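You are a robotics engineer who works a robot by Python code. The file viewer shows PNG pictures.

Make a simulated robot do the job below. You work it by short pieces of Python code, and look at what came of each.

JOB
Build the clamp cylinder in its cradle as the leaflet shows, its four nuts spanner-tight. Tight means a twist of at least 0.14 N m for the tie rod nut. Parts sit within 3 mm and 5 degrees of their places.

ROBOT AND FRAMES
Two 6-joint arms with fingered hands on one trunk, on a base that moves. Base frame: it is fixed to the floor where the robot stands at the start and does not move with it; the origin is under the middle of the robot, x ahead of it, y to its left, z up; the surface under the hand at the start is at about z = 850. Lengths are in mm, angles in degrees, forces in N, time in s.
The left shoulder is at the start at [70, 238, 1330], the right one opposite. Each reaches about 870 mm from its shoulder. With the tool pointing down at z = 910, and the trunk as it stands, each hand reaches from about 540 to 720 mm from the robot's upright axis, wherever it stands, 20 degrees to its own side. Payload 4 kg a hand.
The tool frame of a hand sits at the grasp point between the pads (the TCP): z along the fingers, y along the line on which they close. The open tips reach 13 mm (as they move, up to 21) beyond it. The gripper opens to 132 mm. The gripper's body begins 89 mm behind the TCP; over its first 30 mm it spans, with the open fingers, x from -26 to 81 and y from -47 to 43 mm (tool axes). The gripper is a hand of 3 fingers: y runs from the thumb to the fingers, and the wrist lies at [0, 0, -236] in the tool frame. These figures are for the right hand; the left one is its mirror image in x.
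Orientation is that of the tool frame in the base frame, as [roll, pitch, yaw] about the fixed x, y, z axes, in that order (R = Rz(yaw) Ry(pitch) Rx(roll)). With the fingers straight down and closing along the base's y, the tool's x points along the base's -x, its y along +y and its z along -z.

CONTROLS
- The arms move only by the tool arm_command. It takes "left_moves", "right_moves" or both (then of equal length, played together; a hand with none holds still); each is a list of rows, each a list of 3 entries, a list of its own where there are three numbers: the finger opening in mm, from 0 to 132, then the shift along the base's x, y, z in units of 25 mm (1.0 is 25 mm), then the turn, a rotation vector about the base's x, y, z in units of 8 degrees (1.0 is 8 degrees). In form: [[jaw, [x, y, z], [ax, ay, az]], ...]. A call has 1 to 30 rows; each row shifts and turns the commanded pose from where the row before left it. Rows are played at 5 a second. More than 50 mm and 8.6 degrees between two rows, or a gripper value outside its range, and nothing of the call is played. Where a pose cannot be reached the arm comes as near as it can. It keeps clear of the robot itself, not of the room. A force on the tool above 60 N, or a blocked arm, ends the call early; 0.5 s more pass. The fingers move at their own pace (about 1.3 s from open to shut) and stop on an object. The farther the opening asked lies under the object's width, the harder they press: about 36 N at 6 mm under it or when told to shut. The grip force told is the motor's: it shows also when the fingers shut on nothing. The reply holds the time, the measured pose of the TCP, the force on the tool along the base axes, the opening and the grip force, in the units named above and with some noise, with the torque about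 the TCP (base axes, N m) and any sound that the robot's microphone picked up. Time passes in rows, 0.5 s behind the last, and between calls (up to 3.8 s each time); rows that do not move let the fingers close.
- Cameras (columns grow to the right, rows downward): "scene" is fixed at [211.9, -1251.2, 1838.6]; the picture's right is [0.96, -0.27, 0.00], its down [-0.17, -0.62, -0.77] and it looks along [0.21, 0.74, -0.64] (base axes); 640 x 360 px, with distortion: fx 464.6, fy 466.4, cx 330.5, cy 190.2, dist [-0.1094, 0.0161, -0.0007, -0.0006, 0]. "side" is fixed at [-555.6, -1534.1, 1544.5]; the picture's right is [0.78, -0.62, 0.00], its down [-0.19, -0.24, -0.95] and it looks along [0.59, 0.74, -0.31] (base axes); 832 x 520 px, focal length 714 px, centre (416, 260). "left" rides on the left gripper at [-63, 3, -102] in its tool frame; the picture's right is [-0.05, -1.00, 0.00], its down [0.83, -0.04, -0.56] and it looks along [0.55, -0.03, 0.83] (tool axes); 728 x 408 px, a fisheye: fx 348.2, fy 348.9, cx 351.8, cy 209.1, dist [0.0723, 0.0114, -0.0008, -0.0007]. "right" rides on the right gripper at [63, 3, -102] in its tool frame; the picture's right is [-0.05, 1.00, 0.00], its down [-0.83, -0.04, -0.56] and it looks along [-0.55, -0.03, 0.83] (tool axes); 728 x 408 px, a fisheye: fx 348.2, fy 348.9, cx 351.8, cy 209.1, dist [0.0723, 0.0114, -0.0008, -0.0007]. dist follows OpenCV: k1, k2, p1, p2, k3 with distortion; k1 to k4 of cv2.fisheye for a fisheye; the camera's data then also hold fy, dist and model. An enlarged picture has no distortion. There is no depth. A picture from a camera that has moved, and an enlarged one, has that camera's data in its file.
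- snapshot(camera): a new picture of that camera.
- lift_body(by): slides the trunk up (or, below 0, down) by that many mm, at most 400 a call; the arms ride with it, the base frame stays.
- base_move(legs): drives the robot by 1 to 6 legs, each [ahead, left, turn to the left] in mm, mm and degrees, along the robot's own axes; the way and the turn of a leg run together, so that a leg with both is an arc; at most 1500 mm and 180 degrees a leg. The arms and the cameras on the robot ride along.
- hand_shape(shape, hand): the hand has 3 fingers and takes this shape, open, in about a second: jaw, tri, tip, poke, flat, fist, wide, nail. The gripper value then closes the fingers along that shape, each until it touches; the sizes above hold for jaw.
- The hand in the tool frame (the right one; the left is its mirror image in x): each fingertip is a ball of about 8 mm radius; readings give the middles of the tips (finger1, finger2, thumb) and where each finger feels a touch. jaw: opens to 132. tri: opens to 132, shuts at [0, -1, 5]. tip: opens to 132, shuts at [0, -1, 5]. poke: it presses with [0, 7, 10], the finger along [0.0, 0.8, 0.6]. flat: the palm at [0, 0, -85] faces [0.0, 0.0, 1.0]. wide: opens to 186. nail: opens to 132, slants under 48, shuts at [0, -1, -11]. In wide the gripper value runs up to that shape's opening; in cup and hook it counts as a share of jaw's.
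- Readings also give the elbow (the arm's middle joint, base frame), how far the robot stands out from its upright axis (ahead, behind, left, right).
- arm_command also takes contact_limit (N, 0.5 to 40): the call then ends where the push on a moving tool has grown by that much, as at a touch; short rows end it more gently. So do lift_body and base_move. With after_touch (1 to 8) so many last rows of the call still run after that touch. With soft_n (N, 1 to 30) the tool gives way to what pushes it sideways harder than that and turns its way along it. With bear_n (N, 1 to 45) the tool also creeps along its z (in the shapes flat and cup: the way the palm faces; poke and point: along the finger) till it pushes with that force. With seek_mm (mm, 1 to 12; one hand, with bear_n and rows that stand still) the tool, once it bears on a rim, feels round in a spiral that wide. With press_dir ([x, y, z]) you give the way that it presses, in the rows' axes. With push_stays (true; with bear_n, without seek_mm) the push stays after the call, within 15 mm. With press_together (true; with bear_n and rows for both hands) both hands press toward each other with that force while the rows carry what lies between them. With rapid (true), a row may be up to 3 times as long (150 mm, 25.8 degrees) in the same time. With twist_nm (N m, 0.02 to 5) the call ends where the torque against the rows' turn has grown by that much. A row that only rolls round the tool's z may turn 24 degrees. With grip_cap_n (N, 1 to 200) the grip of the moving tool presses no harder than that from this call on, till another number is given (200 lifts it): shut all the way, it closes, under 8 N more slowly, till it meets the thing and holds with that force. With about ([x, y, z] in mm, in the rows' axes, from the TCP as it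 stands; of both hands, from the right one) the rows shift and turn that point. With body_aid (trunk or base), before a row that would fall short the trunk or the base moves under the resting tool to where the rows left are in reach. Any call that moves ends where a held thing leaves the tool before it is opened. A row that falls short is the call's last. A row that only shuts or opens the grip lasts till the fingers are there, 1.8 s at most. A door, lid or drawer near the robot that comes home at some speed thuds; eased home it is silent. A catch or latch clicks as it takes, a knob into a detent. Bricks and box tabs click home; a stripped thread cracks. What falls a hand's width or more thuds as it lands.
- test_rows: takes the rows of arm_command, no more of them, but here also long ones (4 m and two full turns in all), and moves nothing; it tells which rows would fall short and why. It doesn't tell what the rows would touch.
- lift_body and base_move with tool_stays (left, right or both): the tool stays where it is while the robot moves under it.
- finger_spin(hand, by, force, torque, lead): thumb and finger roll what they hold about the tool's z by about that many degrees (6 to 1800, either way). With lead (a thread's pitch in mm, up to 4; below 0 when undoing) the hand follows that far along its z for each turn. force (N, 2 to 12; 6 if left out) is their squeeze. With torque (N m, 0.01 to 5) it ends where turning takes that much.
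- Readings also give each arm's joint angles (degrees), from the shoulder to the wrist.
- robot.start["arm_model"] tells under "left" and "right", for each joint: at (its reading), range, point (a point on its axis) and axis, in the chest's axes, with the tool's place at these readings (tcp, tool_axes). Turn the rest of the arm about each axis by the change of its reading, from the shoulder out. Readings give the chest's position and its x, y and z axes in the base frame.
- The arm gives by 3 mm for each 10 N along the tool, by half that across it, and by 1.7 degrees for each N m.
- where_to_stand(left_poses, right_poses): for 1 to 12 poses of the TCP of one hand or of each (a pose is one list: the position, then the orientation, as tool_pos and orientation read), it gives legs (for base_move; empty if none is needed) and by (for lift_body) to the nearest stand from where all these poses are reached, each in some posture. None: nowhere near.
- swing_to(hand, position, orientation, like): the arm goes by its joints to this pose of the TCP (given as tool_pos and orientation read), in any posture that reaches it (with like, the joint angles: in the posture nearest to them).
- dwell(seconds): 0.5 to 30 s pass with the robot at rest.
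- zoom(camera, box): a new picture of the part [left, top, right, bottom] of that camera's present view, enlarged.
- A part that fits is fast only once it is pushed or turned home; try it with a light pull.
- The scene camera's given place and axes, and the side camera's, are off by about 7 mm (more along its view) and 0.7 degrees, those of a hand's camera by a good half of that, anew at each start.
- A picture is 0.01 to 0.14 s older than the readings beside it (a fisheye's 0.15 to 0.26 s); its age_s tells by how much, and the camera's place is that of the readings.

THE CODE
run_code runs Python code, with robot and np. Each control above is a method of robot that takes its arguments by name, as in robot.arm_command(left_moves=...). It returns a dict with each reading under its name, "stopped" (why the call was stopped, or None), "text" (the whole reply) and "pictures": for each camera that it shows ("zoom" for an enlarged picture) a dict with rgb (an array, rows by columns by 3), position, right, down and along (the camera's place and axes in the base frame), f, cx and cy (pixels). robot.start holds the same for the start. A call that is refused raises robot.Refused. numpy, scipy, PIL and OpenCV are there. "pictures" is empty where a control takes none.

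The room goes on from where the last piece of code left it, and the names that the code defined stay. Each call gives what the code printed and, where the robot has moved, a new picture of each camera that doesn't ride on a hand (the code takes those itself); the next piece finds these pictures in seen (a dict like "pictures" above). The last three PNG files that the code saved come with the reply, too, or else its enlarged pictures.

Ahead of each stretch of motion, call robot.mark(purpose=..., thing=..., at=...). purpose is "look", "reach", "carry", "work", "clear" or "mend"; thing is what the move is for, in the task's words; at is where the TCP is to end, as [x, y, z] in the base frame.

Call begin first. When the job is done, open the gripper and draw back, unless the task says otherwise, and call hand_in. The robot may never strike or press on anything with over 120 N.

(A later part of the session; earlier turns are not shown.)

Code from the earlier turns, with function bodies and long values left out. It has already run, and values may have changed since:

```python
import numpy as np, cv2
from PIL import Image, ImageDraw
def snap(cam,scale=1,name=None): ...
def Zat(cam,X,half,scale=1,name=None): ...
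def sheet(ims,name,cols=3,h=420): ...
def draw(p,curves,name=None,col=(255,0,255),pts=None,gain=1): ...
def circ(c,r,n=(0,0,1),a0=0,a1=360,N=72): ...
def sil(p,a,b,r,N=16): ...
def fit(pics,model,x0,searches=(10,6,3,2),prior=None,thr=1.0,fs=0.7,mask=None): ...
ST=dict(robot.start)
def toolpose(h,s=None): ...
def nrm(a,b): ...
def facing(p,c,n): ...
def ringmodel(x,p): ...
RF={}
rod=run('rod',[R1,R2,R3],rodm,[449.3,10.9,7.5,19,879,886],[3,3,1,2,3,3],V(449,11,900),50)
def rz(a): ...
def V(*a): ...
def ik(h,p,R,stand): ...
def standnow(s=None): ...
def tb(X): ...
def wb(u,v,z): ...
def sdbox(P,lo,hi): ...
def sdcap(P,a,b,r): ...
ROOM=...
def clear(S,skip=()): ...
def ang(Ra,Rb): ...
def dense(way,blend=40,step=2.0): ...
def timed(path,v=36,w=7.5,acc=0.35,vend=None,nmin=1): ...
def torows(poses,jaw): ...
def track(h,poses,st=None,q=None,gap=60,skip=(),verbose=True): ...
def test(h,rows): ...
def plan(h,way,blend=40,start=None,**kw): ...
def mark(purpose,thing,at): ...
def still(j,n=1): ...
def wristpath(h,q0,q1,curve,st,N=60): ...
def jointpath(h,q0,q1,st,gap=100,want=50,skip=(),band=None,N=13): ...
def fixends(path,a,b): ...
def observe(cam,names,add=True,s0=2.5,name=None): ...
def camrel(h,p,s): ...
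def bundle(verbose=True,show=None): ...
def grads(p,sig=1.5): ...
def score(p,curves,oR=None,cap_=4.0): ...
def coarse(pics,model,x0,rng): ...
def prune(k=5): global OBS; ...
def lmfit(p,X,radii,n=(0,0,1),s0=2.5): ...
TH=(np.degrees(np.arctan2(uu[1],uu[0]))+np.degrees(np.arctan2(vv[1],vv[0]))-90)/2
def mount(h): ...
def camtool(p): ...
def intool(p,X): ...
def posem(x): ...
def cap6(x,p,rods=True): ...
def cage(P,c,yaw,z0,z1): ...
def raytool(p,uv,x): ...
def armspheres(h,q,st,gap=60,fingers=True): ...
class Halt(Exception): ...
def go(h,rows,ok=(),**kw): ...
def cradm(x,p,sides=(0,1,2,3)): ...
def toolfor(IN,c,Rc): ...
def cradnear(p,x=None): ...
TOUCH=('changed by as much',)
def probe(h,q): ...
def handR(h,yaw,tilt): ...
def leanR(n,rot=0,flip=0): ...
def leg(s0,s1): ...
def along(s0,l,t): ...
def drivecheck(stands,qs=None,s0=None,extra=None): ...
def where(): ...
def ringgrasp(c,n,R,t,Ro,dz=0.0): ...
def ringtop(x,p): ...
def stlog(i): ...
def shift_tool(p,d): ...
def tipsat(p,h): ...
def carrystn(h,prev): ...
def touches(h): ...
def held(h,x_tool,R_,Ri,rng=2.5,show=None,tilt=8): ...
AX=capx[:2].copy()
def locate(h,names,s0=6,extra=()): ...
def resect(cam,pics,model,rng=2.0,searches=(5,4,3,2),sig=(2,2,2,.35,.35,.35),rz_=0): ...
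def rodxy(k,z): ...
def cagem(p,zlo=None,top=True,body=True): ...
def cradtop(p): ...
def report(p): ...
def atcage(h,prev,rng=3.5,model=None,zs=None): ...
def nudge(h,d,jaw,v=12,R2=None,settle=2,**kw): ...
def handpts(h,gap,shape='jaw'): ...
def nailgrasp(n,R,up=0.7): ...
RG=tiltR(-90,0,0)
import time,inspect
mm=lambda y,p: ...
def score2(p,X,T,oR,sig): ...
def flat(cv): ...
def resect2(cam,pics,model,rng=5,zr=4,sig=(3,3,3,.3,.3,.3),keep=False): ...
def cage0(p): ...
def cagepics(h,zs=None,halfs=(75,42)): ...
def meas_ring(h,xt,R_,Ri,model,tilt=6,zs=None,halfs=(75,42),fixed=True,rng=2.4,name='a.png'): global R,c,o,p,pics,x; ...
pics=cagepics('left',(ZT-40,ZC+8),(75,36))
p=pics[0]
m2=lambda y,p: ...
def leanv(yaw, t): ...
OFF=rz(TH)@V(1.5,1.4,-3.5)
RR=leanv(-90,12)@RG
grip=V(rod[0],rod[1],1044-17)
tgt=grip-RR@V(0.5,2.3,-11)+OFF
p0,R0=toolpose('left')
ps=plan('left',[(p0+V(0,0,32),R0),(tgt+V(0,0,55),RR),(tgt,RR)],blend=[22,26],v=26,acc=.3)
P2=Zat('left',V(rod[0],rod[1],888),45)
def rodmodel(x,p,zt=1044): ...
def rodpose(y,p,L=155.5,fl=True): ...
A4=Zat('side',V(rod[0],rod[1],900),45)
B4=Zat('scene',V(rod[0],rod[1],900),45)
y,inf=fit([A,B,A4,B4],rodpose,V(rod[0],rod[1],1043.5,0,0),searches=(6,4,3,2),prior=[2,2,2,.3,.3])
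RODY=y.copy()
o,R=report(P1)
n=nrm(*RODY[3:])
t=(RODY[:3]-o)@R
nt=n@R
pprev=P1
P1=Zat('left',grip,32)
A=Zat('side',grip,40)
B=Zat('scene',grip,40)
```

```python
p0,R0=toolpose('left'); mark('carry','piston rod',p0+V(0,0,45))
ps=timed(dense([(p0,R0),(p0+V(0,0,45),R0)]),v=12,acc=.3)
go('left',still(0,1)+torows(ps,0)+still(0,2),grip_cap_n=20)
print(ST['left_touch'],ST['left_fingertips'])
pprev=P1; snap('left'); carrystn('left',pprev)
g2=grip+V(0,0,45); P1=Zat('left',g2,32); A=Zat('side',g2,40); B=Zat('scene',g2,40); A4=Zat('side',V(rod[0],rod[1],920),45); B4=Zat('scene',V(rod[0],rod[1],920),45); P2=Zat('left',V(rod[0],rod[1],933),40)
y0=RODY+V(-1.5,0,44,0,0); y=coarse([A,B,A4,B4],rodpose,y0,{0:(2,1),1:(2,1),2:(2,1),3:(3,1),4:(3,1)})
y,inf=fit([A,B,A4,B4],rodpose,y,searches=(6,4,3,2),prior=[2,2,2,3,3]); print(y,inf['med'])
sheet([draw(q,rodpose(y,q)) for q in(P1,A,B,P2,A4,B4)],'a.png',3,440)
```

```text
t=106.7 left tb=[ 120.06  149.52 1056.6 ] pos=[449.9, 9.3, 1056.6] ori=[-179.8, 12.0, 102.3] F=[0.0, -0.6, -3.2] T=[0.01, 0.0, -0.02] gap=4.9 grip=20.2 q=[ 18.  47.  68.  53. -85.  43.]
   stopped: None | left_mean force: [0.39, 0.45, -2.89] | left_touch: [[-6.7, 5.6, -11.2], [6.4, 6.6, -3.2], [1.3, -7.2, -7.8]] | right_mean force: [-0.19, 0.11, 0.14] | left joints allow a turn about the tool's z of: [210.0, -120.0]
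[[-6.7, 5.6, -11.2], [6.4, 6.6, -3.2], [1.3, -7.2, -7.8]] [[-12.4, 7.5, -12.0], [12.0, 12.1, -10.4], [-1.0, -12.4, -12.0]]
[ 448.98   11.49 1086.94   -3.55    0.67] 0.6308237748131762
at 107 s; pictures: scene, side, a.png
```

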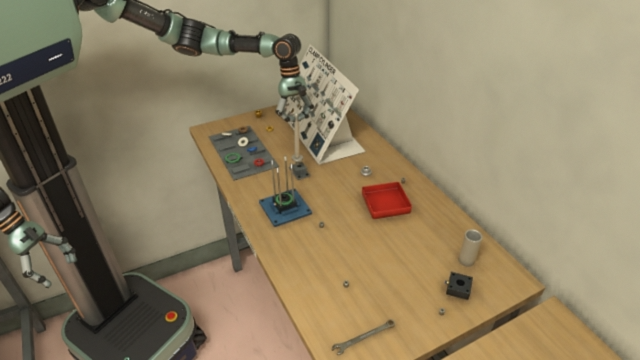

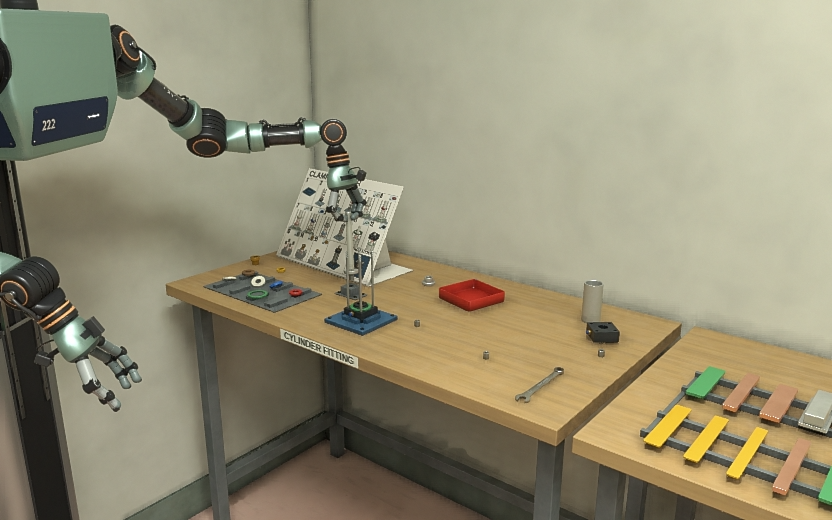

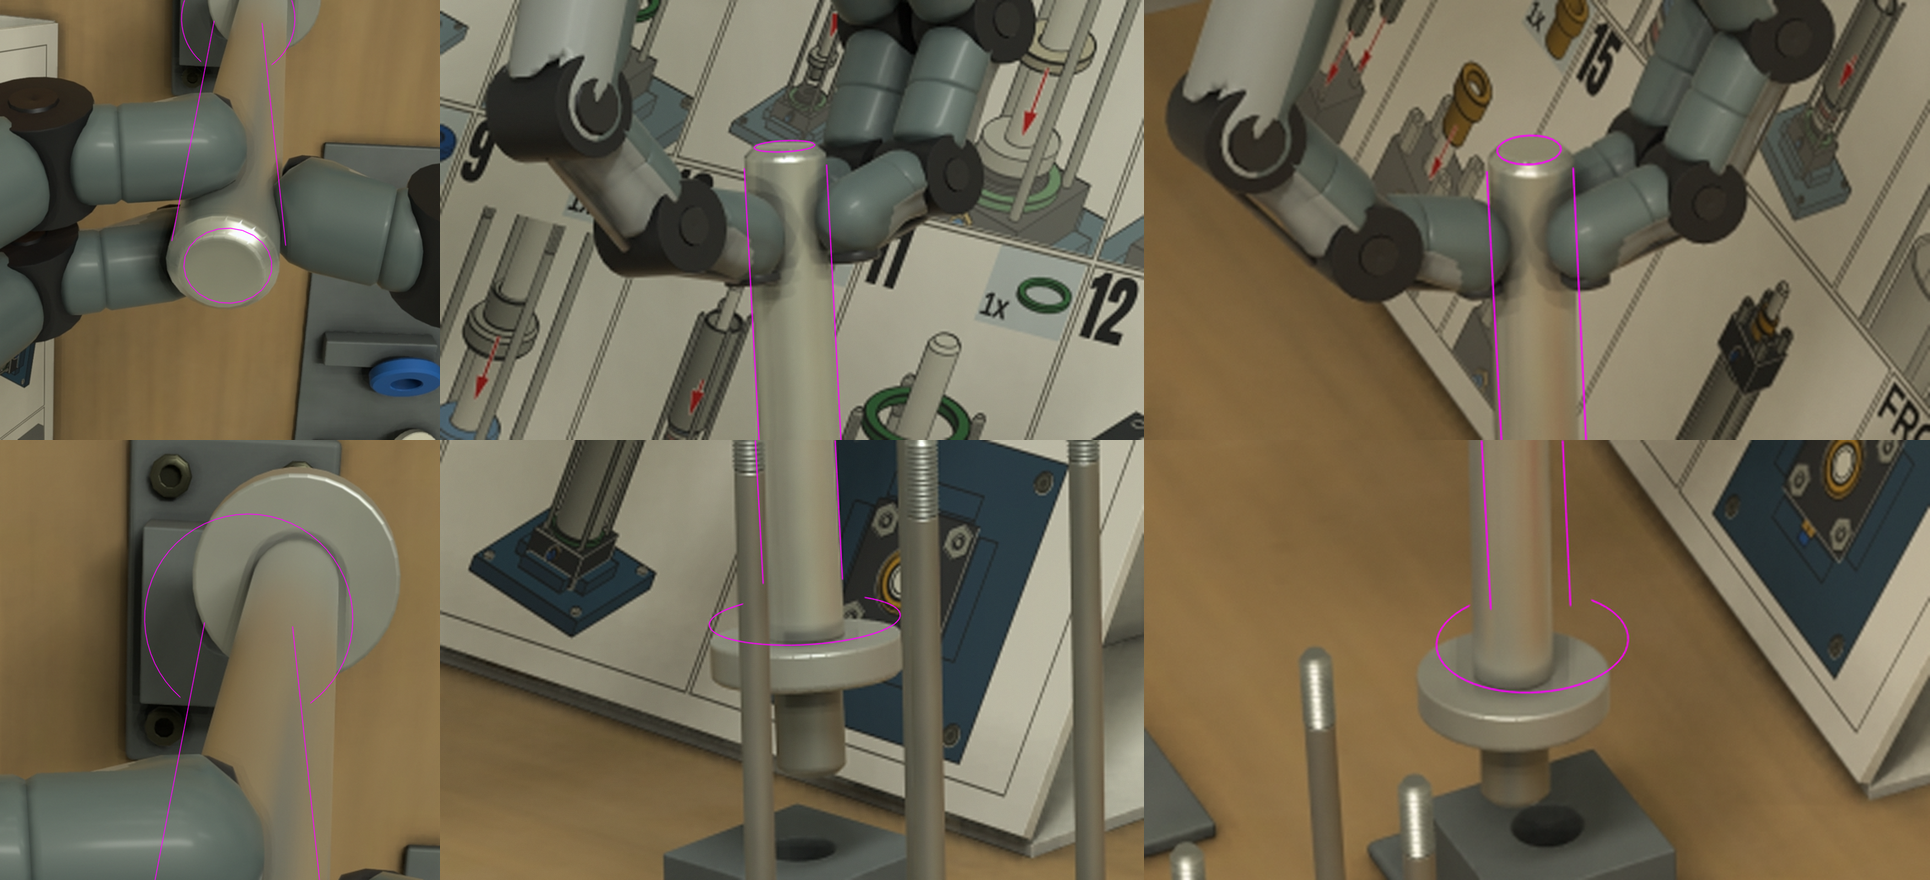

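```python
def rodpose(y,p,L=155.5,fl=True,stub=None):
    t=y[:3]; n=nrm(y[3],y[4]); a=facing(p,t,n)
    cv=sil(p,t-n*4,t-n*(L-8),8,40)+[circ(t,5.9,n,N=24)]
    if fl: cv+=[circ(t-n*(L+.3),19.3,n,a-140,a+140,N=48)]
    if stub and p['cam'] in('side','scene'):
        cv+=[circ(t-n*(L+6.7),19.3,n,a-80,a+80,N=24)]+sil(p,t-n*(L+7+12),t-n*(L+7+stub[0]-2),stub[1],8)+[circ(t-n*(L+7+stub[0]-.5),stub[1]-.3,n,a-70,a+70,N=14)]
    return cv
y=coarse([A,B,A4,B4,P2],rodpose,V(449,11.5,1087,-5,3),{3:(3,.33),4:(3,.33),2:(1,1)})
y,inf=fit([A,B,A4,B4],rodpose,y,searches=(6,4,3,2),prior=[2,2,2,3,3]); print(y,inf['med'])
ms=lambda z,p:rodpose(y,p,stub=tuple(z))[-3:]
z=coarse([A4,B4],ms,V(21,6.9),{0:(4,.5)}); z,_=fit([A4,B4],ms,z,searches=(4,3,2)); print('stub',z); STUB=tuple(z)
o,R=camtool(P2); print('n tool',nrm(*y[3:])@R,'top',(y[:3]-o)@R)
sheet([draw(q,rodpose(y,q,stub=STUB)) for q in(P1,A,B,P2,A4,B4)],'a.png',3,440)
```

```text
[ 449.13   11.63 1085.57   -6.95    2.9 ] 0.44677226883025556
stub [20.11  6.94]
n tool [-0.1   0.07 -0.99] top [ -2.68   1.91 -28.2 ]
at 107 s; pictures: a.png
```

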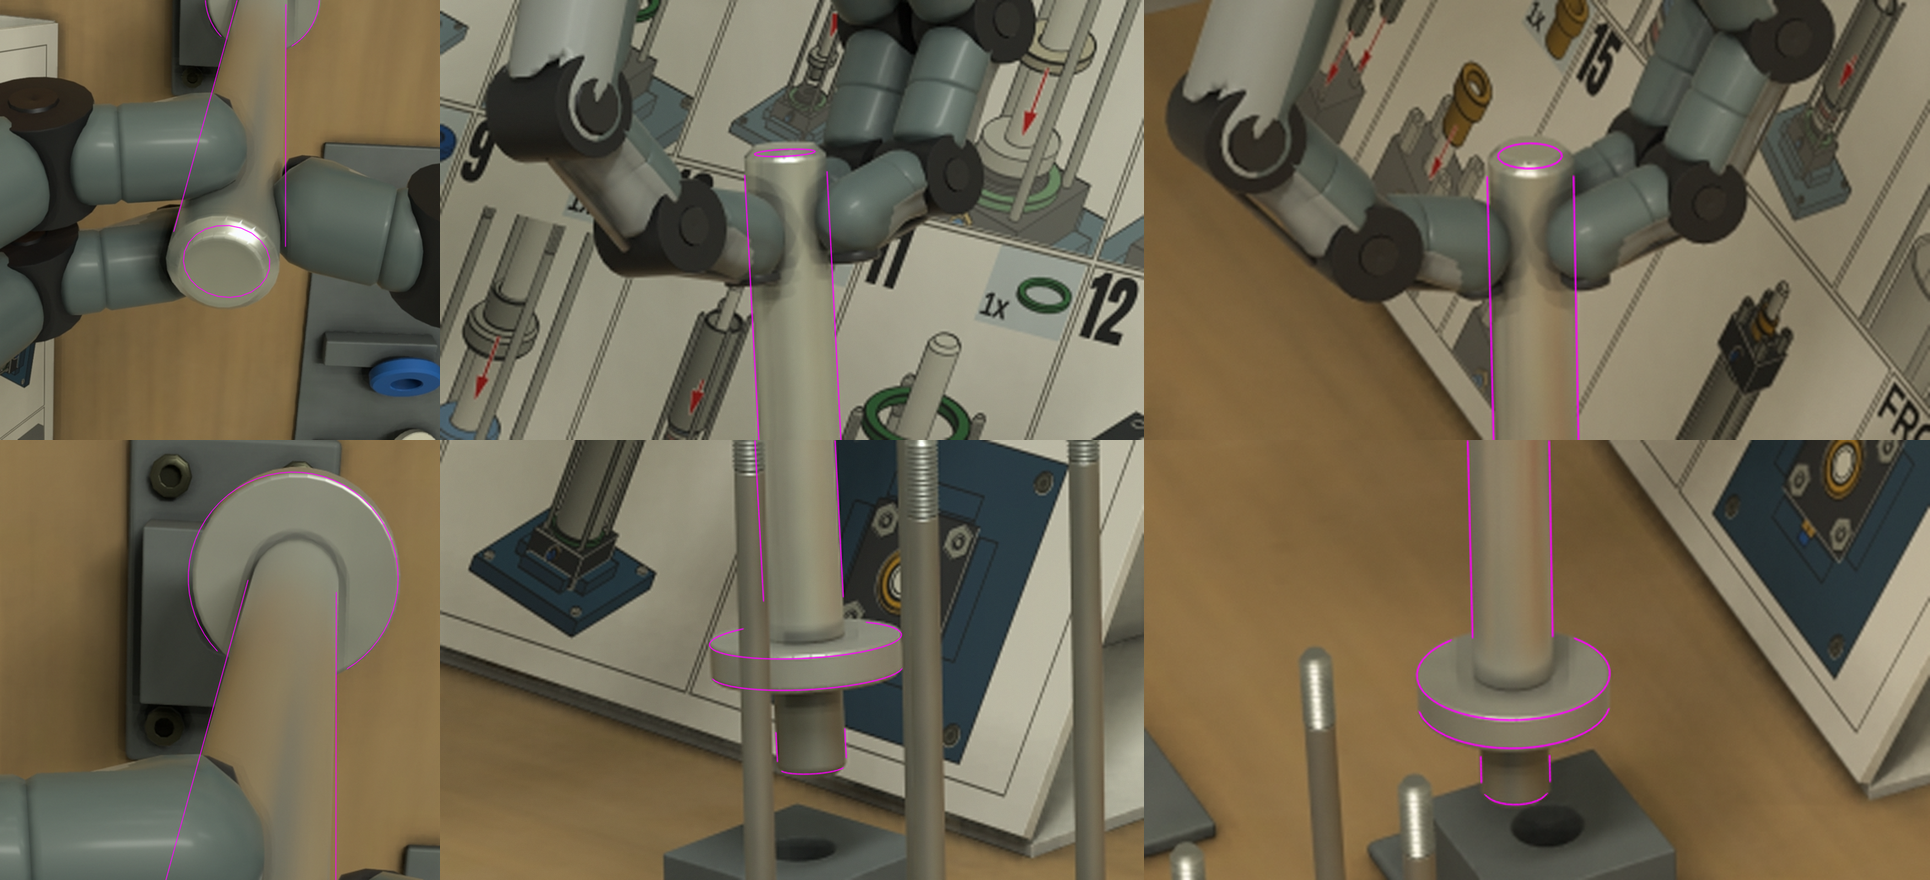

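```python
rt=(y[:3]-o)@R; rn=nrm(*y[3:])@R   # rod top and axis in the tool frame
LROD=155.5+7+20.1
def rodtool(tip,Rr): return tip-Rr@(rt-rn*LROD)+OFF
for a,b in((12,5),(10,5),(9,5),(8,6)):
    Rr=leanv(0,b)@leanv(-90,a)@RG; P=rodtool(V(*AX,1043),Rr); so=ik('left',P,Rr,standnow()); print(a,b,tb(P),rz(-TH)@Rr@rn,np.round(so[0]))
    P=rodtool(V(*AX,1043)+rz(TH)@V(25,35,0),Rr); so=ik('left',P,Rr,standnow()); print('     ',np.round(so[0]))
```

```text
12 5 [  -1.75   18.   1192.84] [-0.02  0.11  0.99] [  29.   29.   96.   33. -112.   63.]
      [  26.   38.   96.   41. -108.   64.]
10 5 [  -1.79   12.65 1193.3 ] [-0.02  0.07  1.  ] [  31.   27.   94.   29. -114.   61.]
      [  28.   35.   95.   37. -111.   62.]
9 5 [  -1.81    9.97 1193.46] [-0.02  0.05  1.  ] [  32.   26.   93.   27. -115.   61.]
      [  29.   34.   94.   35. -112.   61.]
8 6 [  -4.51    7.28 1193.5 ] [-0.04  0.04  1.  ] [  33.   24.   93.   23. -116.   60.]
      [  30.   32.   94.   32. -113.   61.]
at 107 s; pictures: none, as the robot has not moved
```

```python
ROOM.pop('rod'); ROOM['holder']=lambda P:sdbox(P,(98,110,850),(142,188,882))
RT=leanv(0,4.5)@leanv(-90,12)@RG
p0,R0=toolpose('left'); tgt=rodtool(V(*AX,1045),RT)
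w1_=rodtool(wb(70,90,1052),RT)
ps=plan('left',[(p0+V(0,0,50),R0),(w1_,RT),(tgt,RT)],blend=[30,45],v=24,acc=.2)
track('left',ps,gap=8); print(np.round([tb(q[0]+q[1]@(rt-rn*LROD)-OFF) for q in ps]).tolist())
rows=torows(ps,0)+still(0,2); test('left',rows)
mark('carry','piston rod',tgt); go('left',rows); print(ST['left_touch'])
def meas_rod(model=None,show=True,zs=None):
    global y,p,o,R,rt,rn,tip,pics,A,B,A4,B4
    p0,R0=toolpose('left'); t=p0-OFF+R0@rt; n=R0@rn; y0=V(*t,np.degrees(-np.arcsin(n[1])),np.degrees(np.arcsin(n[0])))
    A=Zat('side',t-n*25,42); B=Zat('scene',t-n*25,42); A4=Zat('side',t-n*165,42); B4=Zat('scene',t-n*165,42)
    m=lambda y,p:rodpose(y,p,stub=STUB)
    y=coarse([A,B],m,y0,{0:(3,1),1:(3,1),2:(3,1)}); y=coarse([A,B,A4,B4],m,y,{3:(5,.33),4:(5,.33),2:(1,1)})
    y,inf=fit([A,B,A4,B4],m,y,searches=(6,4,3,2),prior=[2,2,2,3,3]); n=nrm(*y[3:]); tip=y[:3]-n*LROD
    print('  top',tb(y[:3])-tb(V(*AX,0)),'tip',tb(tip)-tb(V(*AX,0)),'n deg',np.degrees(rz(-TH)@n)[:2],'med',round(inf['med'],2))
    snap('left'); P2=Zat('left',t-n*165,60)
    rn=n@R0; rt=(y[:3]+OFF-p0)@R0; print('  in tool',rt,rn)
    sheet([draw(q,m(y,q)+cagem(q)) for q in(A,B,A4,B4)]+[P2],'a.png',3,440)
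meas_rod()
```

```text
15 rows; q min [  19.   30.   66.   33. -112.   42.] max [ 30.  53.  96.  57. -84.  63.] end [  30.   30.   96.   33. -112.   63.] margin 3.2 max step 4.7 clear (130, 'leaflet/finger')
[[108.0, 132.0, 907.0], [108.0, 132.0, 913.0], [108.0, 132.0, 923.0], [108.0, 132.0, 939.0], [105.0, 129.0, 958.0], [99.0, 122.0, 979.0], [91.0, 114.0, 999.0], [83.0, 105.0, 1018.0], [74.0, 93.0, 1035.0], [61.0, 78.0, 1046.0], [46.0, 60.0, 1049.0], [32.0, 41.0, 1048.0], [19.0, 25.0, 1047.0], [10.0, 13.0, 1046.0], [4.0, 5.0, 1045.0], [0.0, 1.0, 1045.0]]
  test: every row is in reach
left fingertips at the last pose, as now bent (base frame): [[369.0, -153.0, 1210.0], [368.0, -130.0, 1203.0], [346.0, -146.0, 1206.0]]
t=110.4 left tb=[  -3.18   16.44 1195.9 ] pos=[358.4, -147.3, 1195.9] ori=[175.2, 11.8, 101.5] F=[-0.2, 0.6, -1.8] T=[0.04, 0.03, 0.02] gap=4.7 grip=19.7 q=[  30.   30.   97.   33. -113.   64.]
   stopped: None | left_mean force: [-0.29, 0.43, -2.77] | left_touch: [[-6.7, 3.6, -9.7], [7.0, 6.2, -3.6], [1.6, -7.0, -8.3]] | right_mean force: [0.03, 0.02, -0.33] | left joints allow a turn about the tool's z of: [230.0, -100.0]
[[-6.7, 3.6, -9.7], [7.0, 6.2, -3.6], [1.6, -7.0, -8.3]]
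  top [  -2.93   19.23 1224.64] tip [  -3.08   -6.27 1043.83] n deg [0.05 8.  ] med 0.4
  in tool [ -0.47   3.82 -25.46] [-0.07  0.08 -0.99]
at 110 s; pictures: scene, side
```

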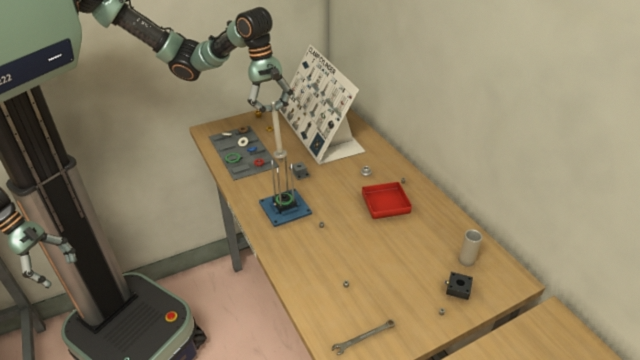

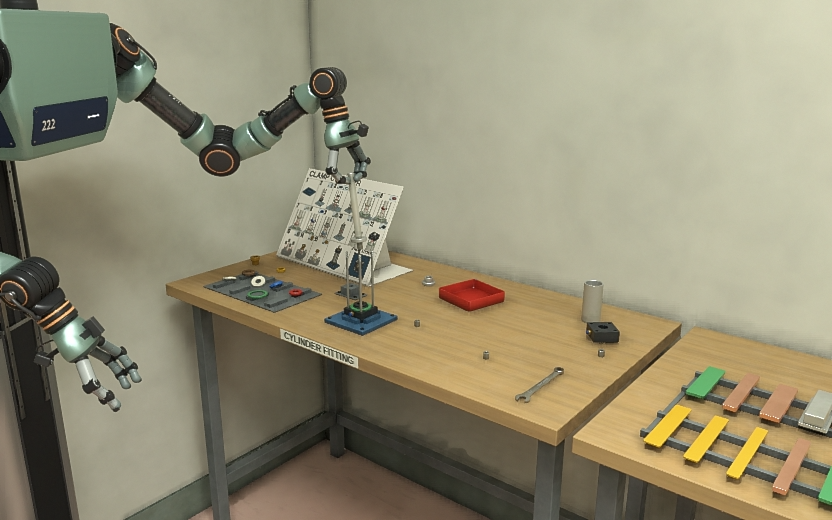

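```python
p0,R0=toolpose('left')
R1=leanv(-90,-3)@R0; R2=leanv(0,.3)@leanv(-90,-8.7)@R0
way=[(rodtool(V(*AX,1020)+rz(TH)@V(0,-2.5,0),R0),R0),(rodtool(V(*AX,985)+rz(TH)@V(0,-1,0),R1),R1),(rodtool(V(*AX,935),R2),R2),(rodtool(V(*AX,916),R2),R2)]
ps=plan('left',way,blend=15,v=16,acc=.25); track('left',ps,gap=8,skip=('cage',))
mark('carry','piston rod',way[-1][0]); go('left',torows(ps,0)+still(0,2)); print(ST['left_touch'])
meas_rod(); import shutil; shutil.copy('a.png','b.png'); Image.open('a.png').save('c.png')
```

```text
12 rows; q min [  27.   18.   77.   14. -112.   54.] max [  30.   29.   96.   32. -101.   63.] end [  29.   18.   77.   14. -101.   54.] margin 2.6 max step 3.3 clear (229, 'holder/finger')
t=113.2 left tb=[   1.52   -0.27 1068.4 ] pos=[366.6, -162.6, 1068.4] ori=[175.3, 3.0, 101.5] F=[0.0, 0.5, -3.3] T=[0.0, 0.0, 0.01] gap=4.2 grip=19.6 q=[  29.   18.   77.   14. -102.   54.]
   stopped: None | left_mean force: [-0.11, -0.08, -2.92] | left_touch: [[-7.9, 2.3, -7.7], [6.8, 6.1, -3.7], [0.7, -6.7, -8.4]] | right_mean force: [0.07, 0.08, 0.19] | left joints allow a turn about the tool's z of: [220.0, -110.0]
[[-7.9, 2.3, -7.7], [6.8, 6.1, -3.7], [0.7, -6.7, -8.4]]
  top [  -0.62   -1.21 1097.77] tip [  0.04  -3.44 915.18] n deg [-0.21  0.7 ] med 0.47
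  in tool [ -0.34   1.48 -25.85] [-0.04  0.08 -1.  ]
at 113 s; pictures: scene, side
```

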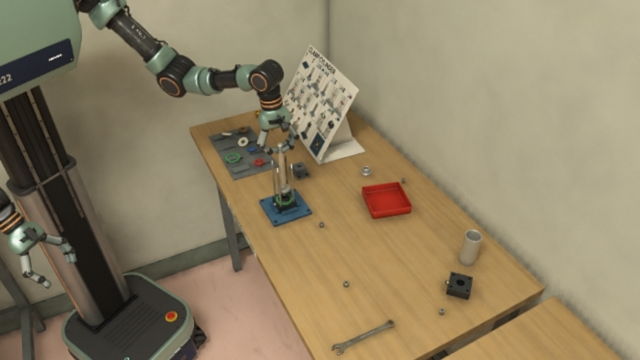

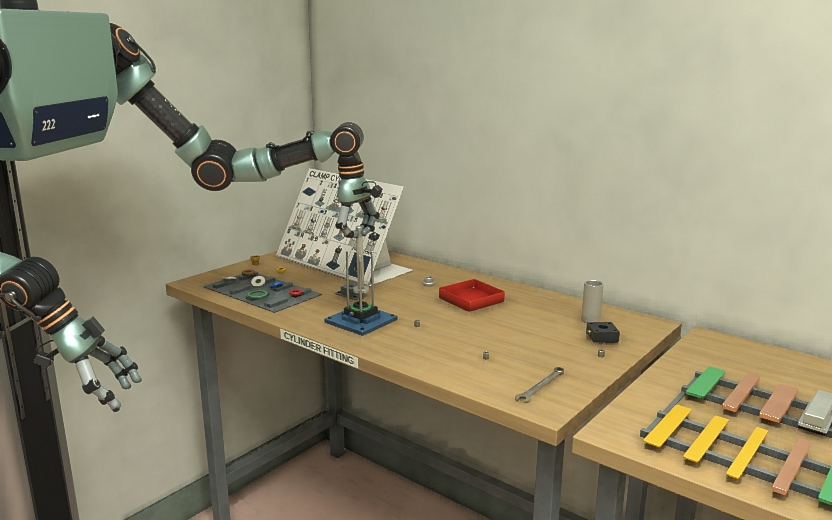

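```python
import os
print(os.getcwd(),len(os.listdir('.')),[(f,os.path.getmtime(f)-time.time(),os.path.getsize(f)) for f in('a.png','b.png','c.png')])
sheet([draw(q,rodpose(y,q,stub=STUB)+cagem(q)) for q in(A4,B4)],'d.png',2,440)
```

```text
/workdir/runs/start0 16 [('a.png', -13.019206523895264, 1685492), ('b.png', -13.01468801498413, 1685492), ('c.png', -11.575228691101074, 1685492)]
at 113 s; pictures: d.png
```

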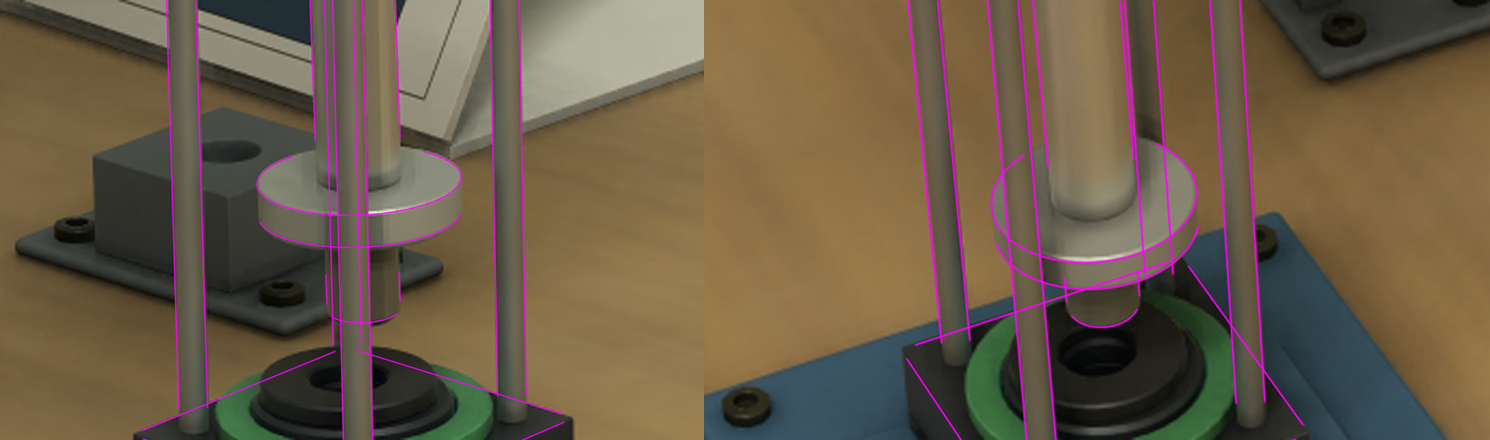

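```python
p0,R0=toolpose('left'); R1=leanv(-90,-.6)@R0
tg=rodtool(V(*AX,904.5)+rz(TH)@V(-.35,0,0),R1); mark('carry','piston rod',tg)
ps=timed(dense([(p0,R0),(tg,R1)]),v=4,acc=.3); go('left',torows(ps,0)+still(0,2))
meas_rod(); sheet([draw(q,rodpose(y,q,stub=STUB)) for q in(A4,B4)],'d.png',2,440)
```

```text
t=114.9 left tb=[  -0.09    0.8  1057.5 ] pos=[364.8, -161.9, 1057.5] ori=[175.1, 2.6, 101.5] F=[-0.2, -0.8, -2.5] T=[-0.03, 0.0, -0.01] gap=4.2 grip=19.8 q=[  28.   18.   76.   14. -100.   54.]
   stopped: None | left_mean force: [0.15, -0.05, -2.81] | left_touch: [[-7.2, 2.9, -7.6], [7.0, 6.1, -4.0], [1.2, -7.4, -7.9]] | right_mean force: [0.28, 0.21, 0.2] | left joints allow a turn about the tool's z of: [220.0, -110.0]
  top [  -2.08   -0.11 1086.98] tip [ -1.33  -1.68 904.39] n deg [-0.23  0.49] med 0.44
  in tool [ -0.13   1.73 -25.95] [-0.04  0.08 -1.  ]
at 115 s; pictures: scene, side, d.png
```

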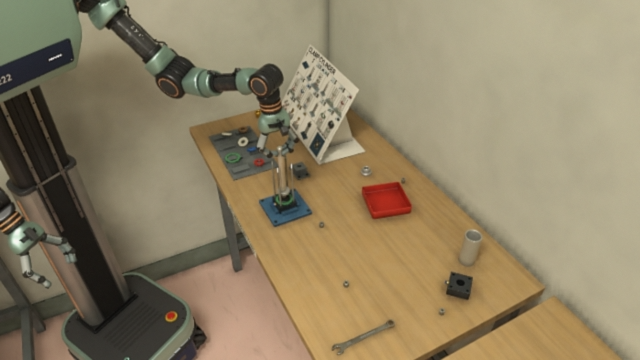

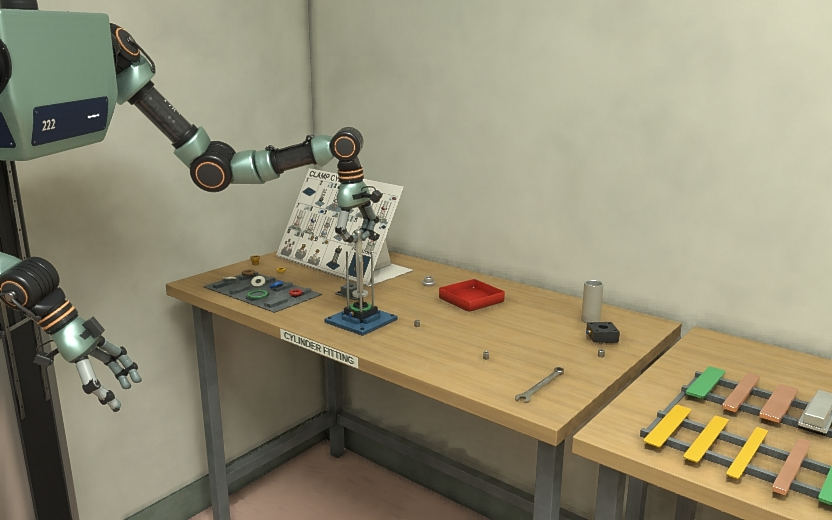

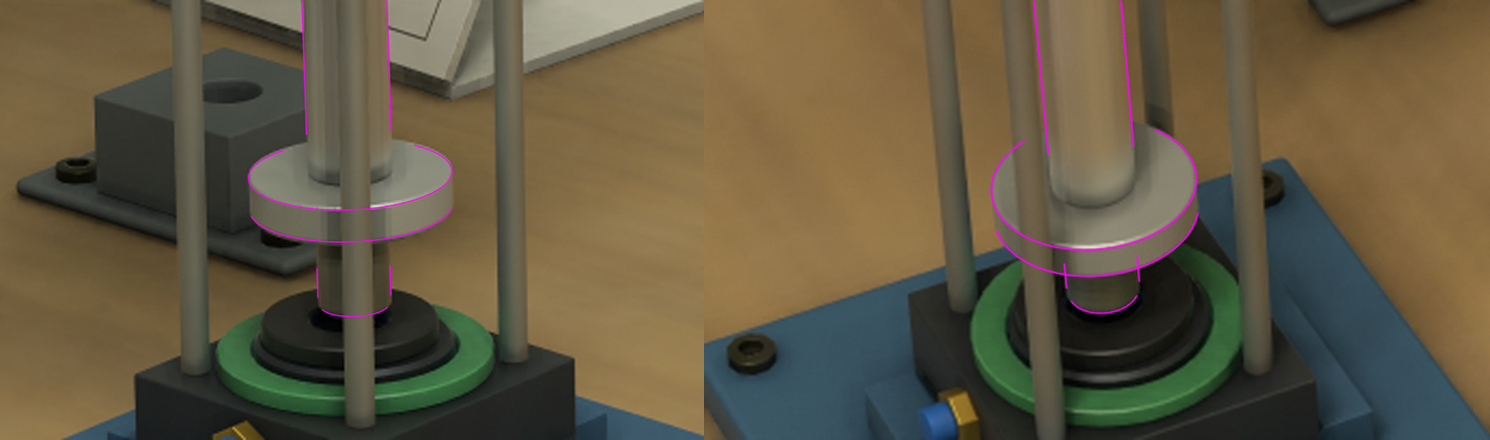

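```python
p0,R0=toolpose('left'); d=rz(TH)@V(.8,1.9,0)
mark('carry','piston rod',p0+d+V(0,0,-23.5))
rows=[[0,list(d*.6/25),[0,0,0]],[0,list((d*.4+V(0,0,-.7))/25),[0,0,0]],[0,[0,0,-1.3/25],[0,0,0]]]+[[0,[0,0,-2/25],[0,0,0]]]*3+[[0,[0,0,-3/25],[0,0,0]]]*4+[[0,[0,0,-1.5/25],[0,0,0]]]*4
rows=[[r[0],[float(a) for a in r[1]],r[2]] for r in rows]
go('left',rows,ok=TOUCH,contact_limit=5)
meas_rod(); sheet([draw(q,rodpose(y,q,stub=STUB)) for q in(A4,B4)],'d.png',2,440)
```

```text
t=118.6 left tb=[   0.85    2.75 1035.6 ] pos=[365.3, -159.8, 1035.6] ori=[175.1, 2.6, 101.5] F=[0.3, 0.2, -1.6] T=[-0.01, 0.0, 0.02] gap=4.9 grip=20.4 q=[ 28.  17.  74.  13. -97.  53.]
   stopped: stopped in row 14 (left hand): the force on the tool changed by as much as was asked; the commanded pose now lies on the row's line, as far along as the tool got | left_touch: [[-7.2, 3.6, -8.2], [7.0, 4.7, -4.8], [1.0, -7.1, -7.8]] | left joints allow a turn about the tool's z of: [220.0, -110.0] | stopped in row 14 (left hand): the force on the tool changed by as much as was asked; the commanded pose now lies on the row's line, as far along as the tool got
  top [  -0.98    2.18 1065.  ] tip [ -0.17  -0.11 882.41] n deg [-0.26  0.72] med 0.5
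  in tool [  0.22   1.87 -25.87] [-0.03  0.08 -1.  ]
at 119 s; pictures: scene, side, d.png
```

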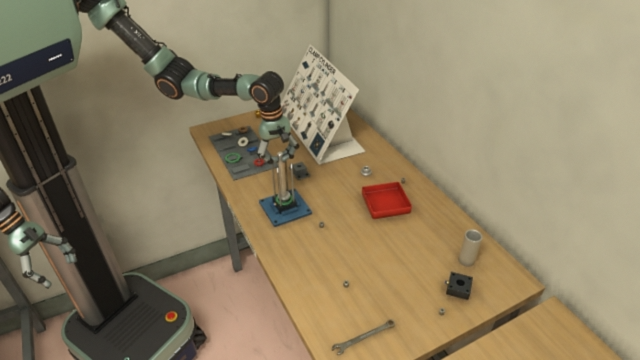

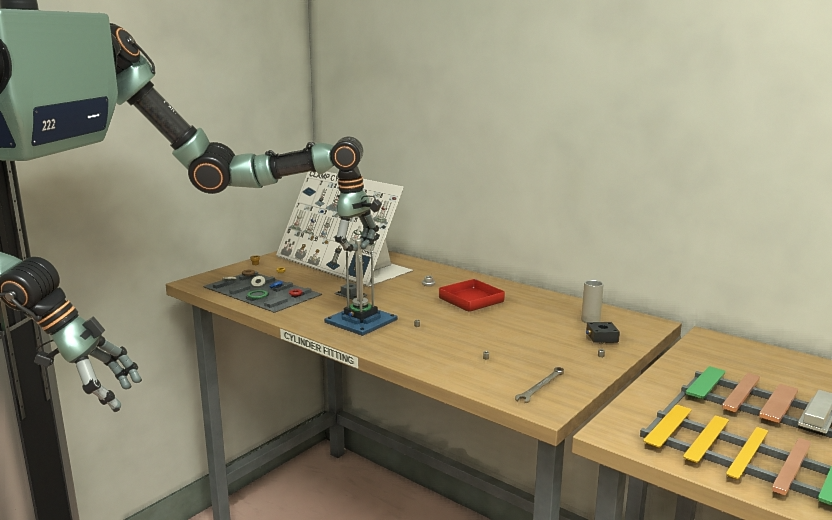

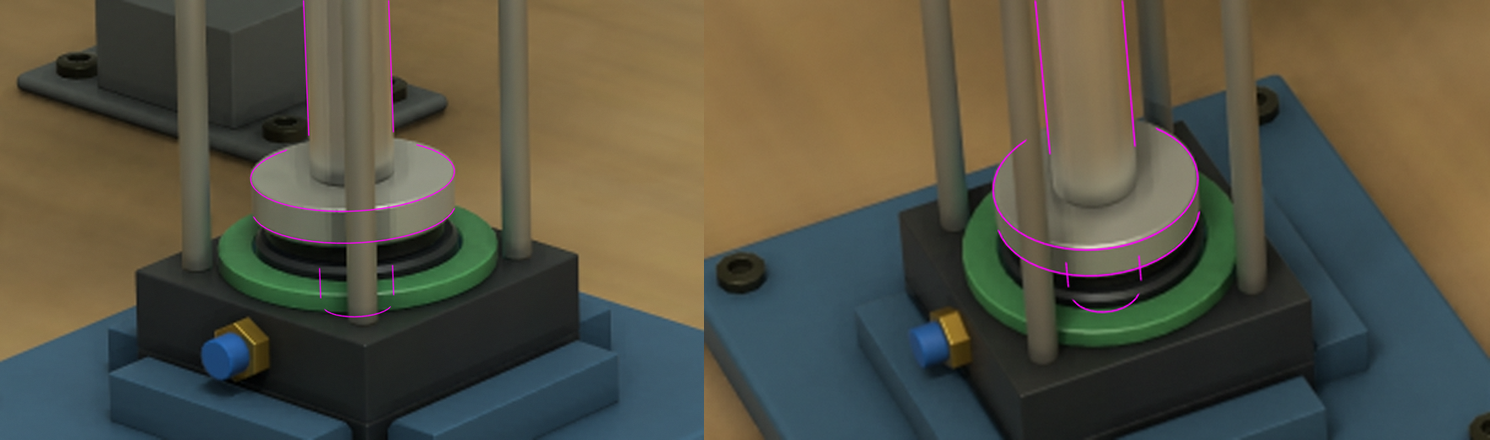

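```python
mark('clear','piston rod',toolpose('left')[0])
go('left',still(30,2))
meas_rod(); RODA=y.copy()
ims=[]
for k in('w1','w2','blue'):
    for cam in('side','scene'):
        q=Zat(cam,RF[k][:3],38); ims.append(draw(q,ringmodel(RF[k],q),gain=1.3))
sheet(ims,'d.png',2,400)
```

```text
t=120.7 left tb=[   0.5     3.44 1034.1 ] pos=[364.8, -159.2, 1034.1] ori=[175.1, 2.6, 101.5] F=[-0.2, -0.4, -1.0] T=[0.0, 0.0, -0.05] gap=28.6 grip=0.2 q=[ 28.  17.  74.  13. -97.  53.]
   stopped: None | left_mean force: [-0.05, -0.11, -0.09] | right_mean force: [0.08, 0.15, 0.01] | left joints allow a turn about the tool's z of: [220.0, -110.0]
  top [   0.51    0.39 1065.65] tip [ -0.73  -0.48 883.05] n deg [0.39 0.27] med 0.51
  in tool [ -2.33   3.93 -27.74] [-0.04  0.09 -0.99]
at 121 s; pictures: scene, side, d.png
```

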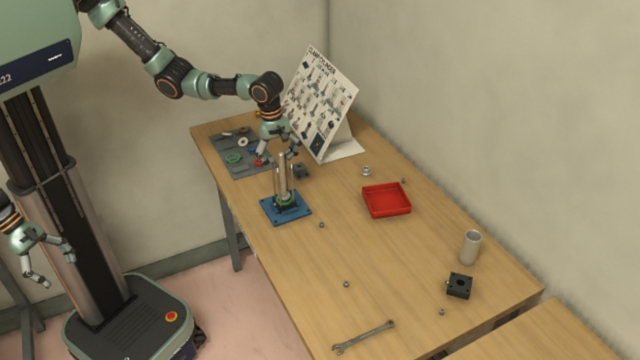

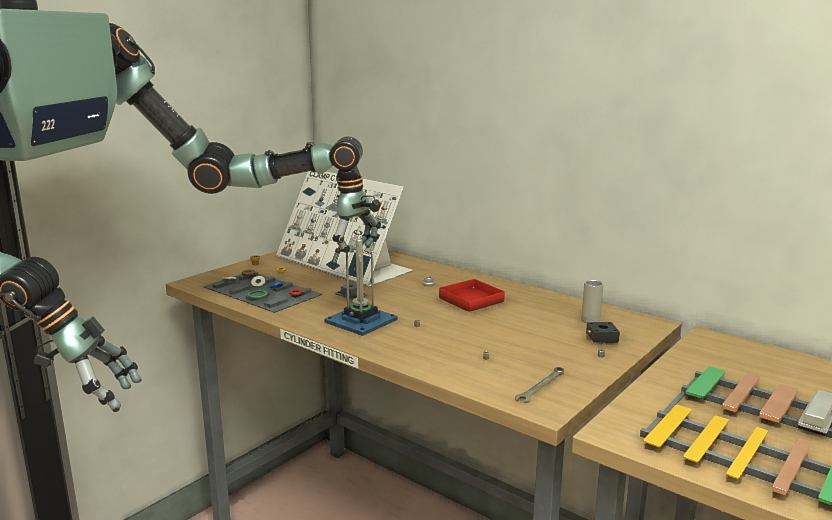

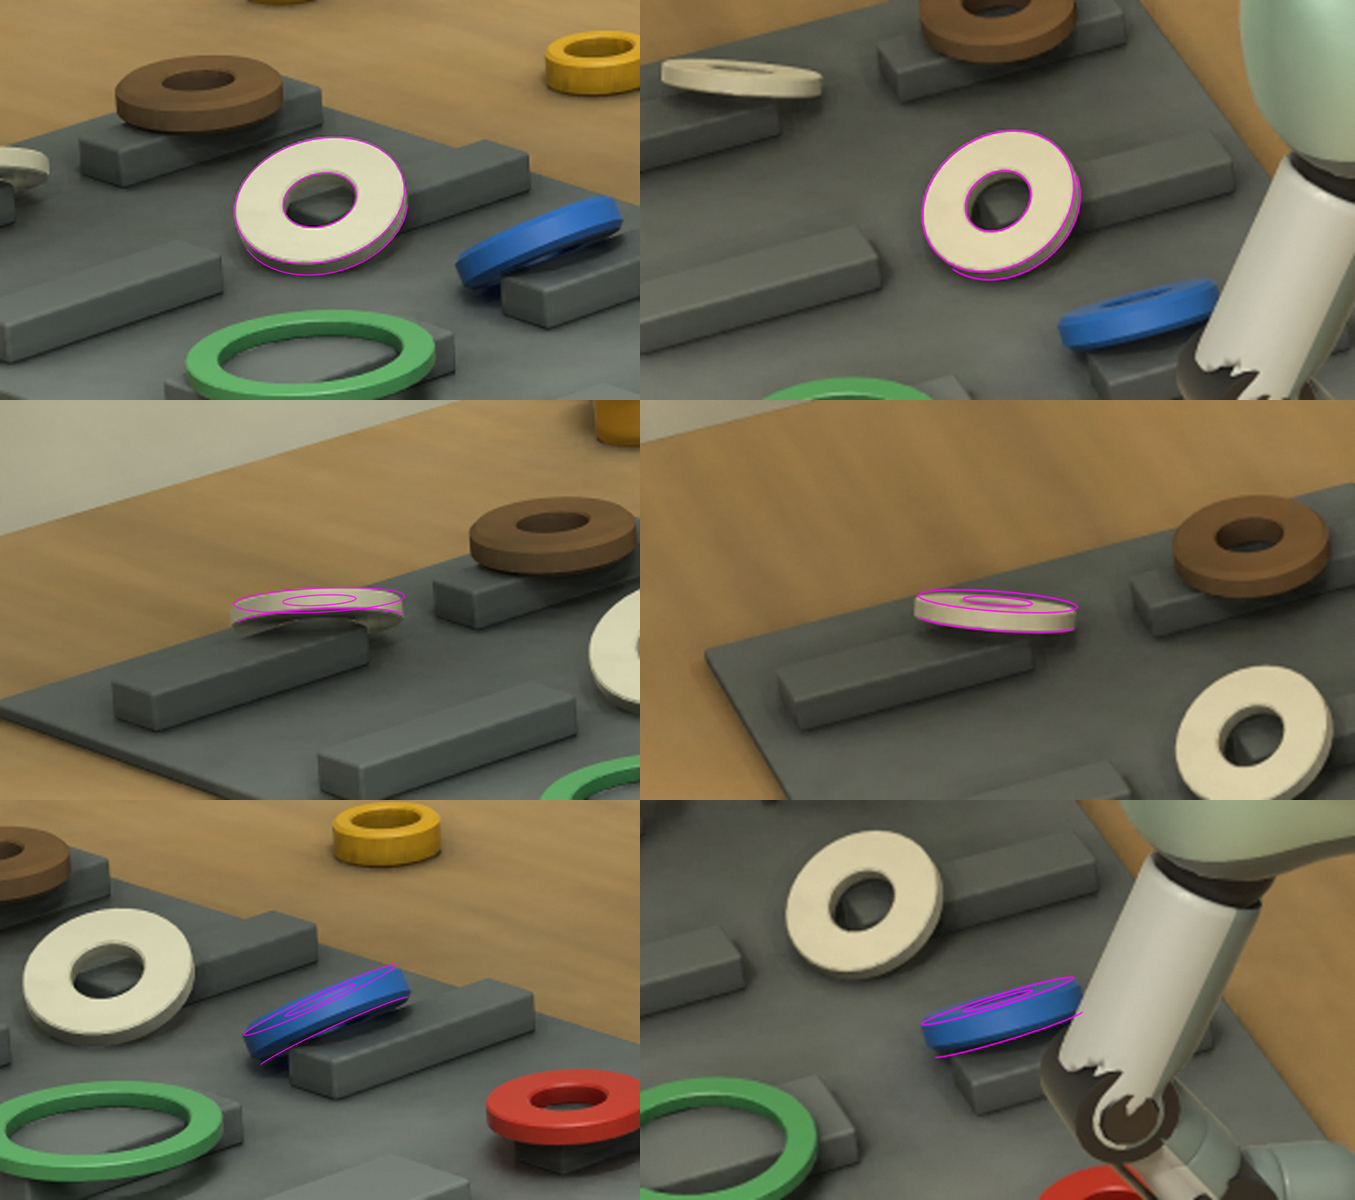

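```python
A=Zat('side',V(*AX,902),26); B=Zat('scene',V(*AX,902),30)
def stackm(z,p):
    c=V(*AX,0)+V(z[0],z[1],0); a=facing(p,c,V(0,0,1))
    return [circ(c+V(0,0,z[2]-.3),19.3,a0=a-140,a1=a+140,N=48),circ(c+V(0,0,z[2]-6.7),19.3,a0=a-80,a1=a+80,N=30)]+sil(p,c+V(0,0,z[2]+3),c+V(0,0,z[2]+18),8,10)
z,inf=fit([A,B],stackm,V(0,0,909),searches=(8,5,3,2)); print(z,inf['med'])
sheet([np.clip(q['rgb']*1.8,0,255).astype(np.uint8) for q in(A,B)]+[draw(q,stackm(z,q)+[circ(V(*AX,901.1),16.94),circ(V(*AX,897.1),16.94)],gain=1.8) for q in(A,B)],'d.png',2,440)
```

```text
[ -0.21   0.09 909.49] 0.528538781257478
at 121 s; pictures: d.png
```

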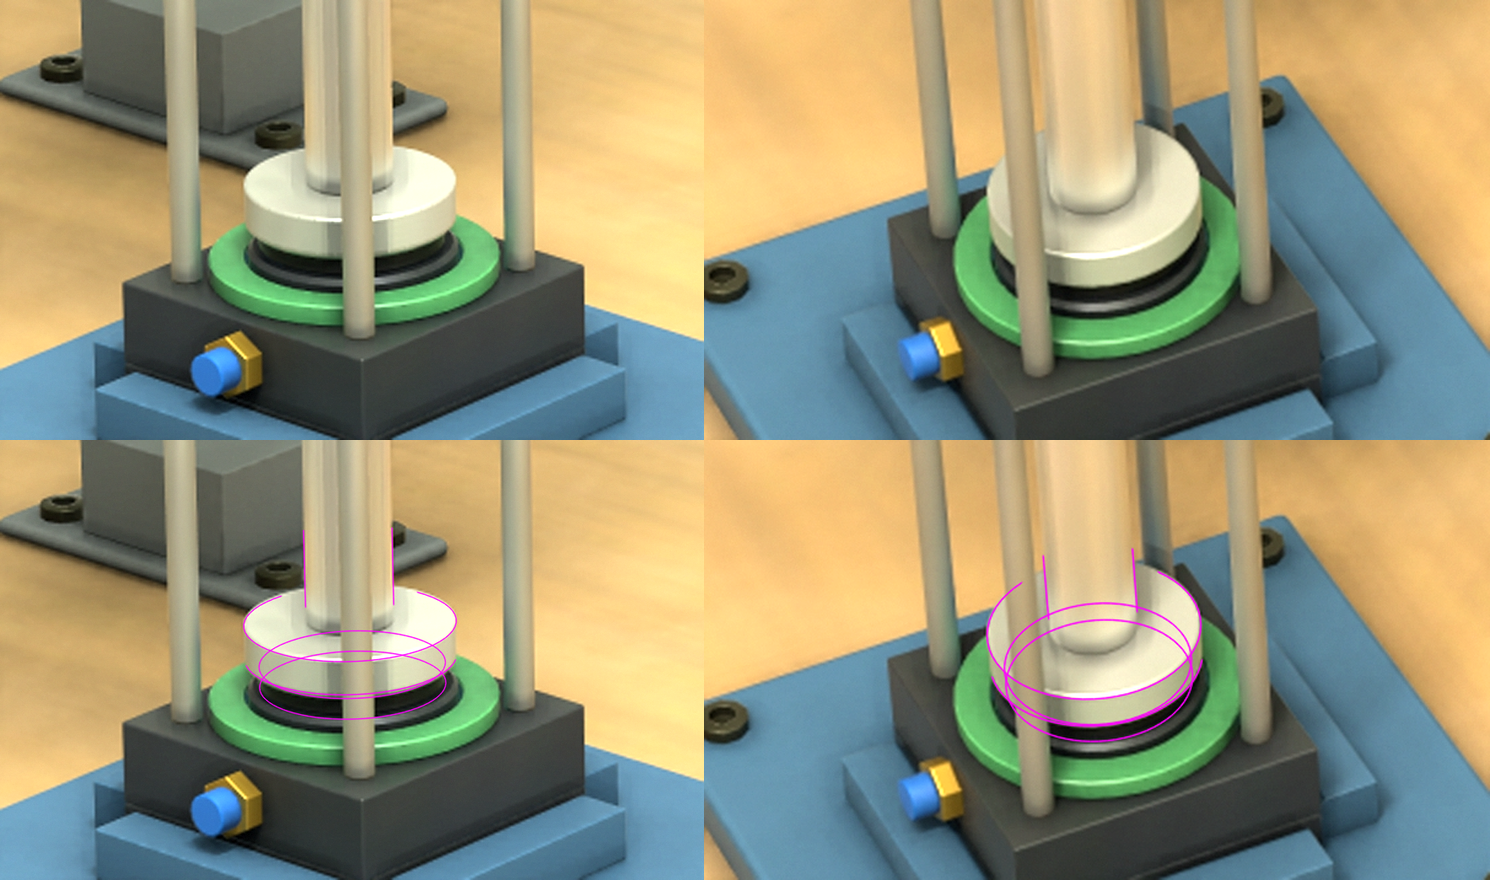

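```python
ZR=1065.2
ROOM['prod']=lambda P:sdcap(P,(0,.6,900),(0,.6,ZR-8),8.5)
OFFM=rz(TH)@V(.7,1.1,-4.0)
def alignR(n,yawy):
    "tool z along -n, closing line level, y as near as can be to bench heading yawy"
    yd=np.cross(n,V(0,0,1)); yd/=np.linalg.norm(yd); w=rz(TH+yawy)@V(1,0,0)
    if yd@w<0: yd=-yd
    return np.c_[np.cross(yd,-n),yd,-n]
for k in('w1','w2','blue'):
    n=nrm(*RF[k][3:5])
    for yy in(-45,135):
        Rg=alignR(n,yy); P=RF[k][:3]-Rg@V(1,.5,-5.6)+OFFM; so=ik('left',P,Rg,standnow())
        print(k,yy,np.round(np.degrees(np.arctan2(Rg[1,1],Rg[0,1]))-TH),np.round(so[0]) if so else None,clear(armspheres('left',so[0],standnow(),40)) if so else '')
for yy in(0,-30,-54,-90):
    Rg=rz(yy)@RG; so=ik('left',V(*AX,1075),Rg,standnow()); print(yy,np.round(so[0]))
```

```text
w1 -45 -54.0 [-26.  37.  83.   7. -63.  16.] (44, 'table/cam')
w1 135 126.0 [ -25.   37.   83.    7.  -63. -164.] (78, 'table/hand')
w2 -45 -40.0 [-23.  51.  39. 109. -65. -52.] (76, 'legL/finger')
w2 135 140.0 [-22.  51.  37. 108. -66. 127.] (49, 'table/cam')
blue -45 4.0 [-26.  48.  59. 112. -38.  -1.] (78, 'table/hand')
blue 135 -176.0 [-25.  48.  59. 112. -39. 178.] (41, 'table/cam')
0 [  34.   18.   70.   15. -105.   53.]
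-30 [  34.   18.   70.   15. -105.   23.]
-54 [  34.   18.   70.   15. -105.   -1.]
-90 [  34.   18.   70.   15. -105.  -37.]
at 121 s; pictures: none, as the robot has not moved
```

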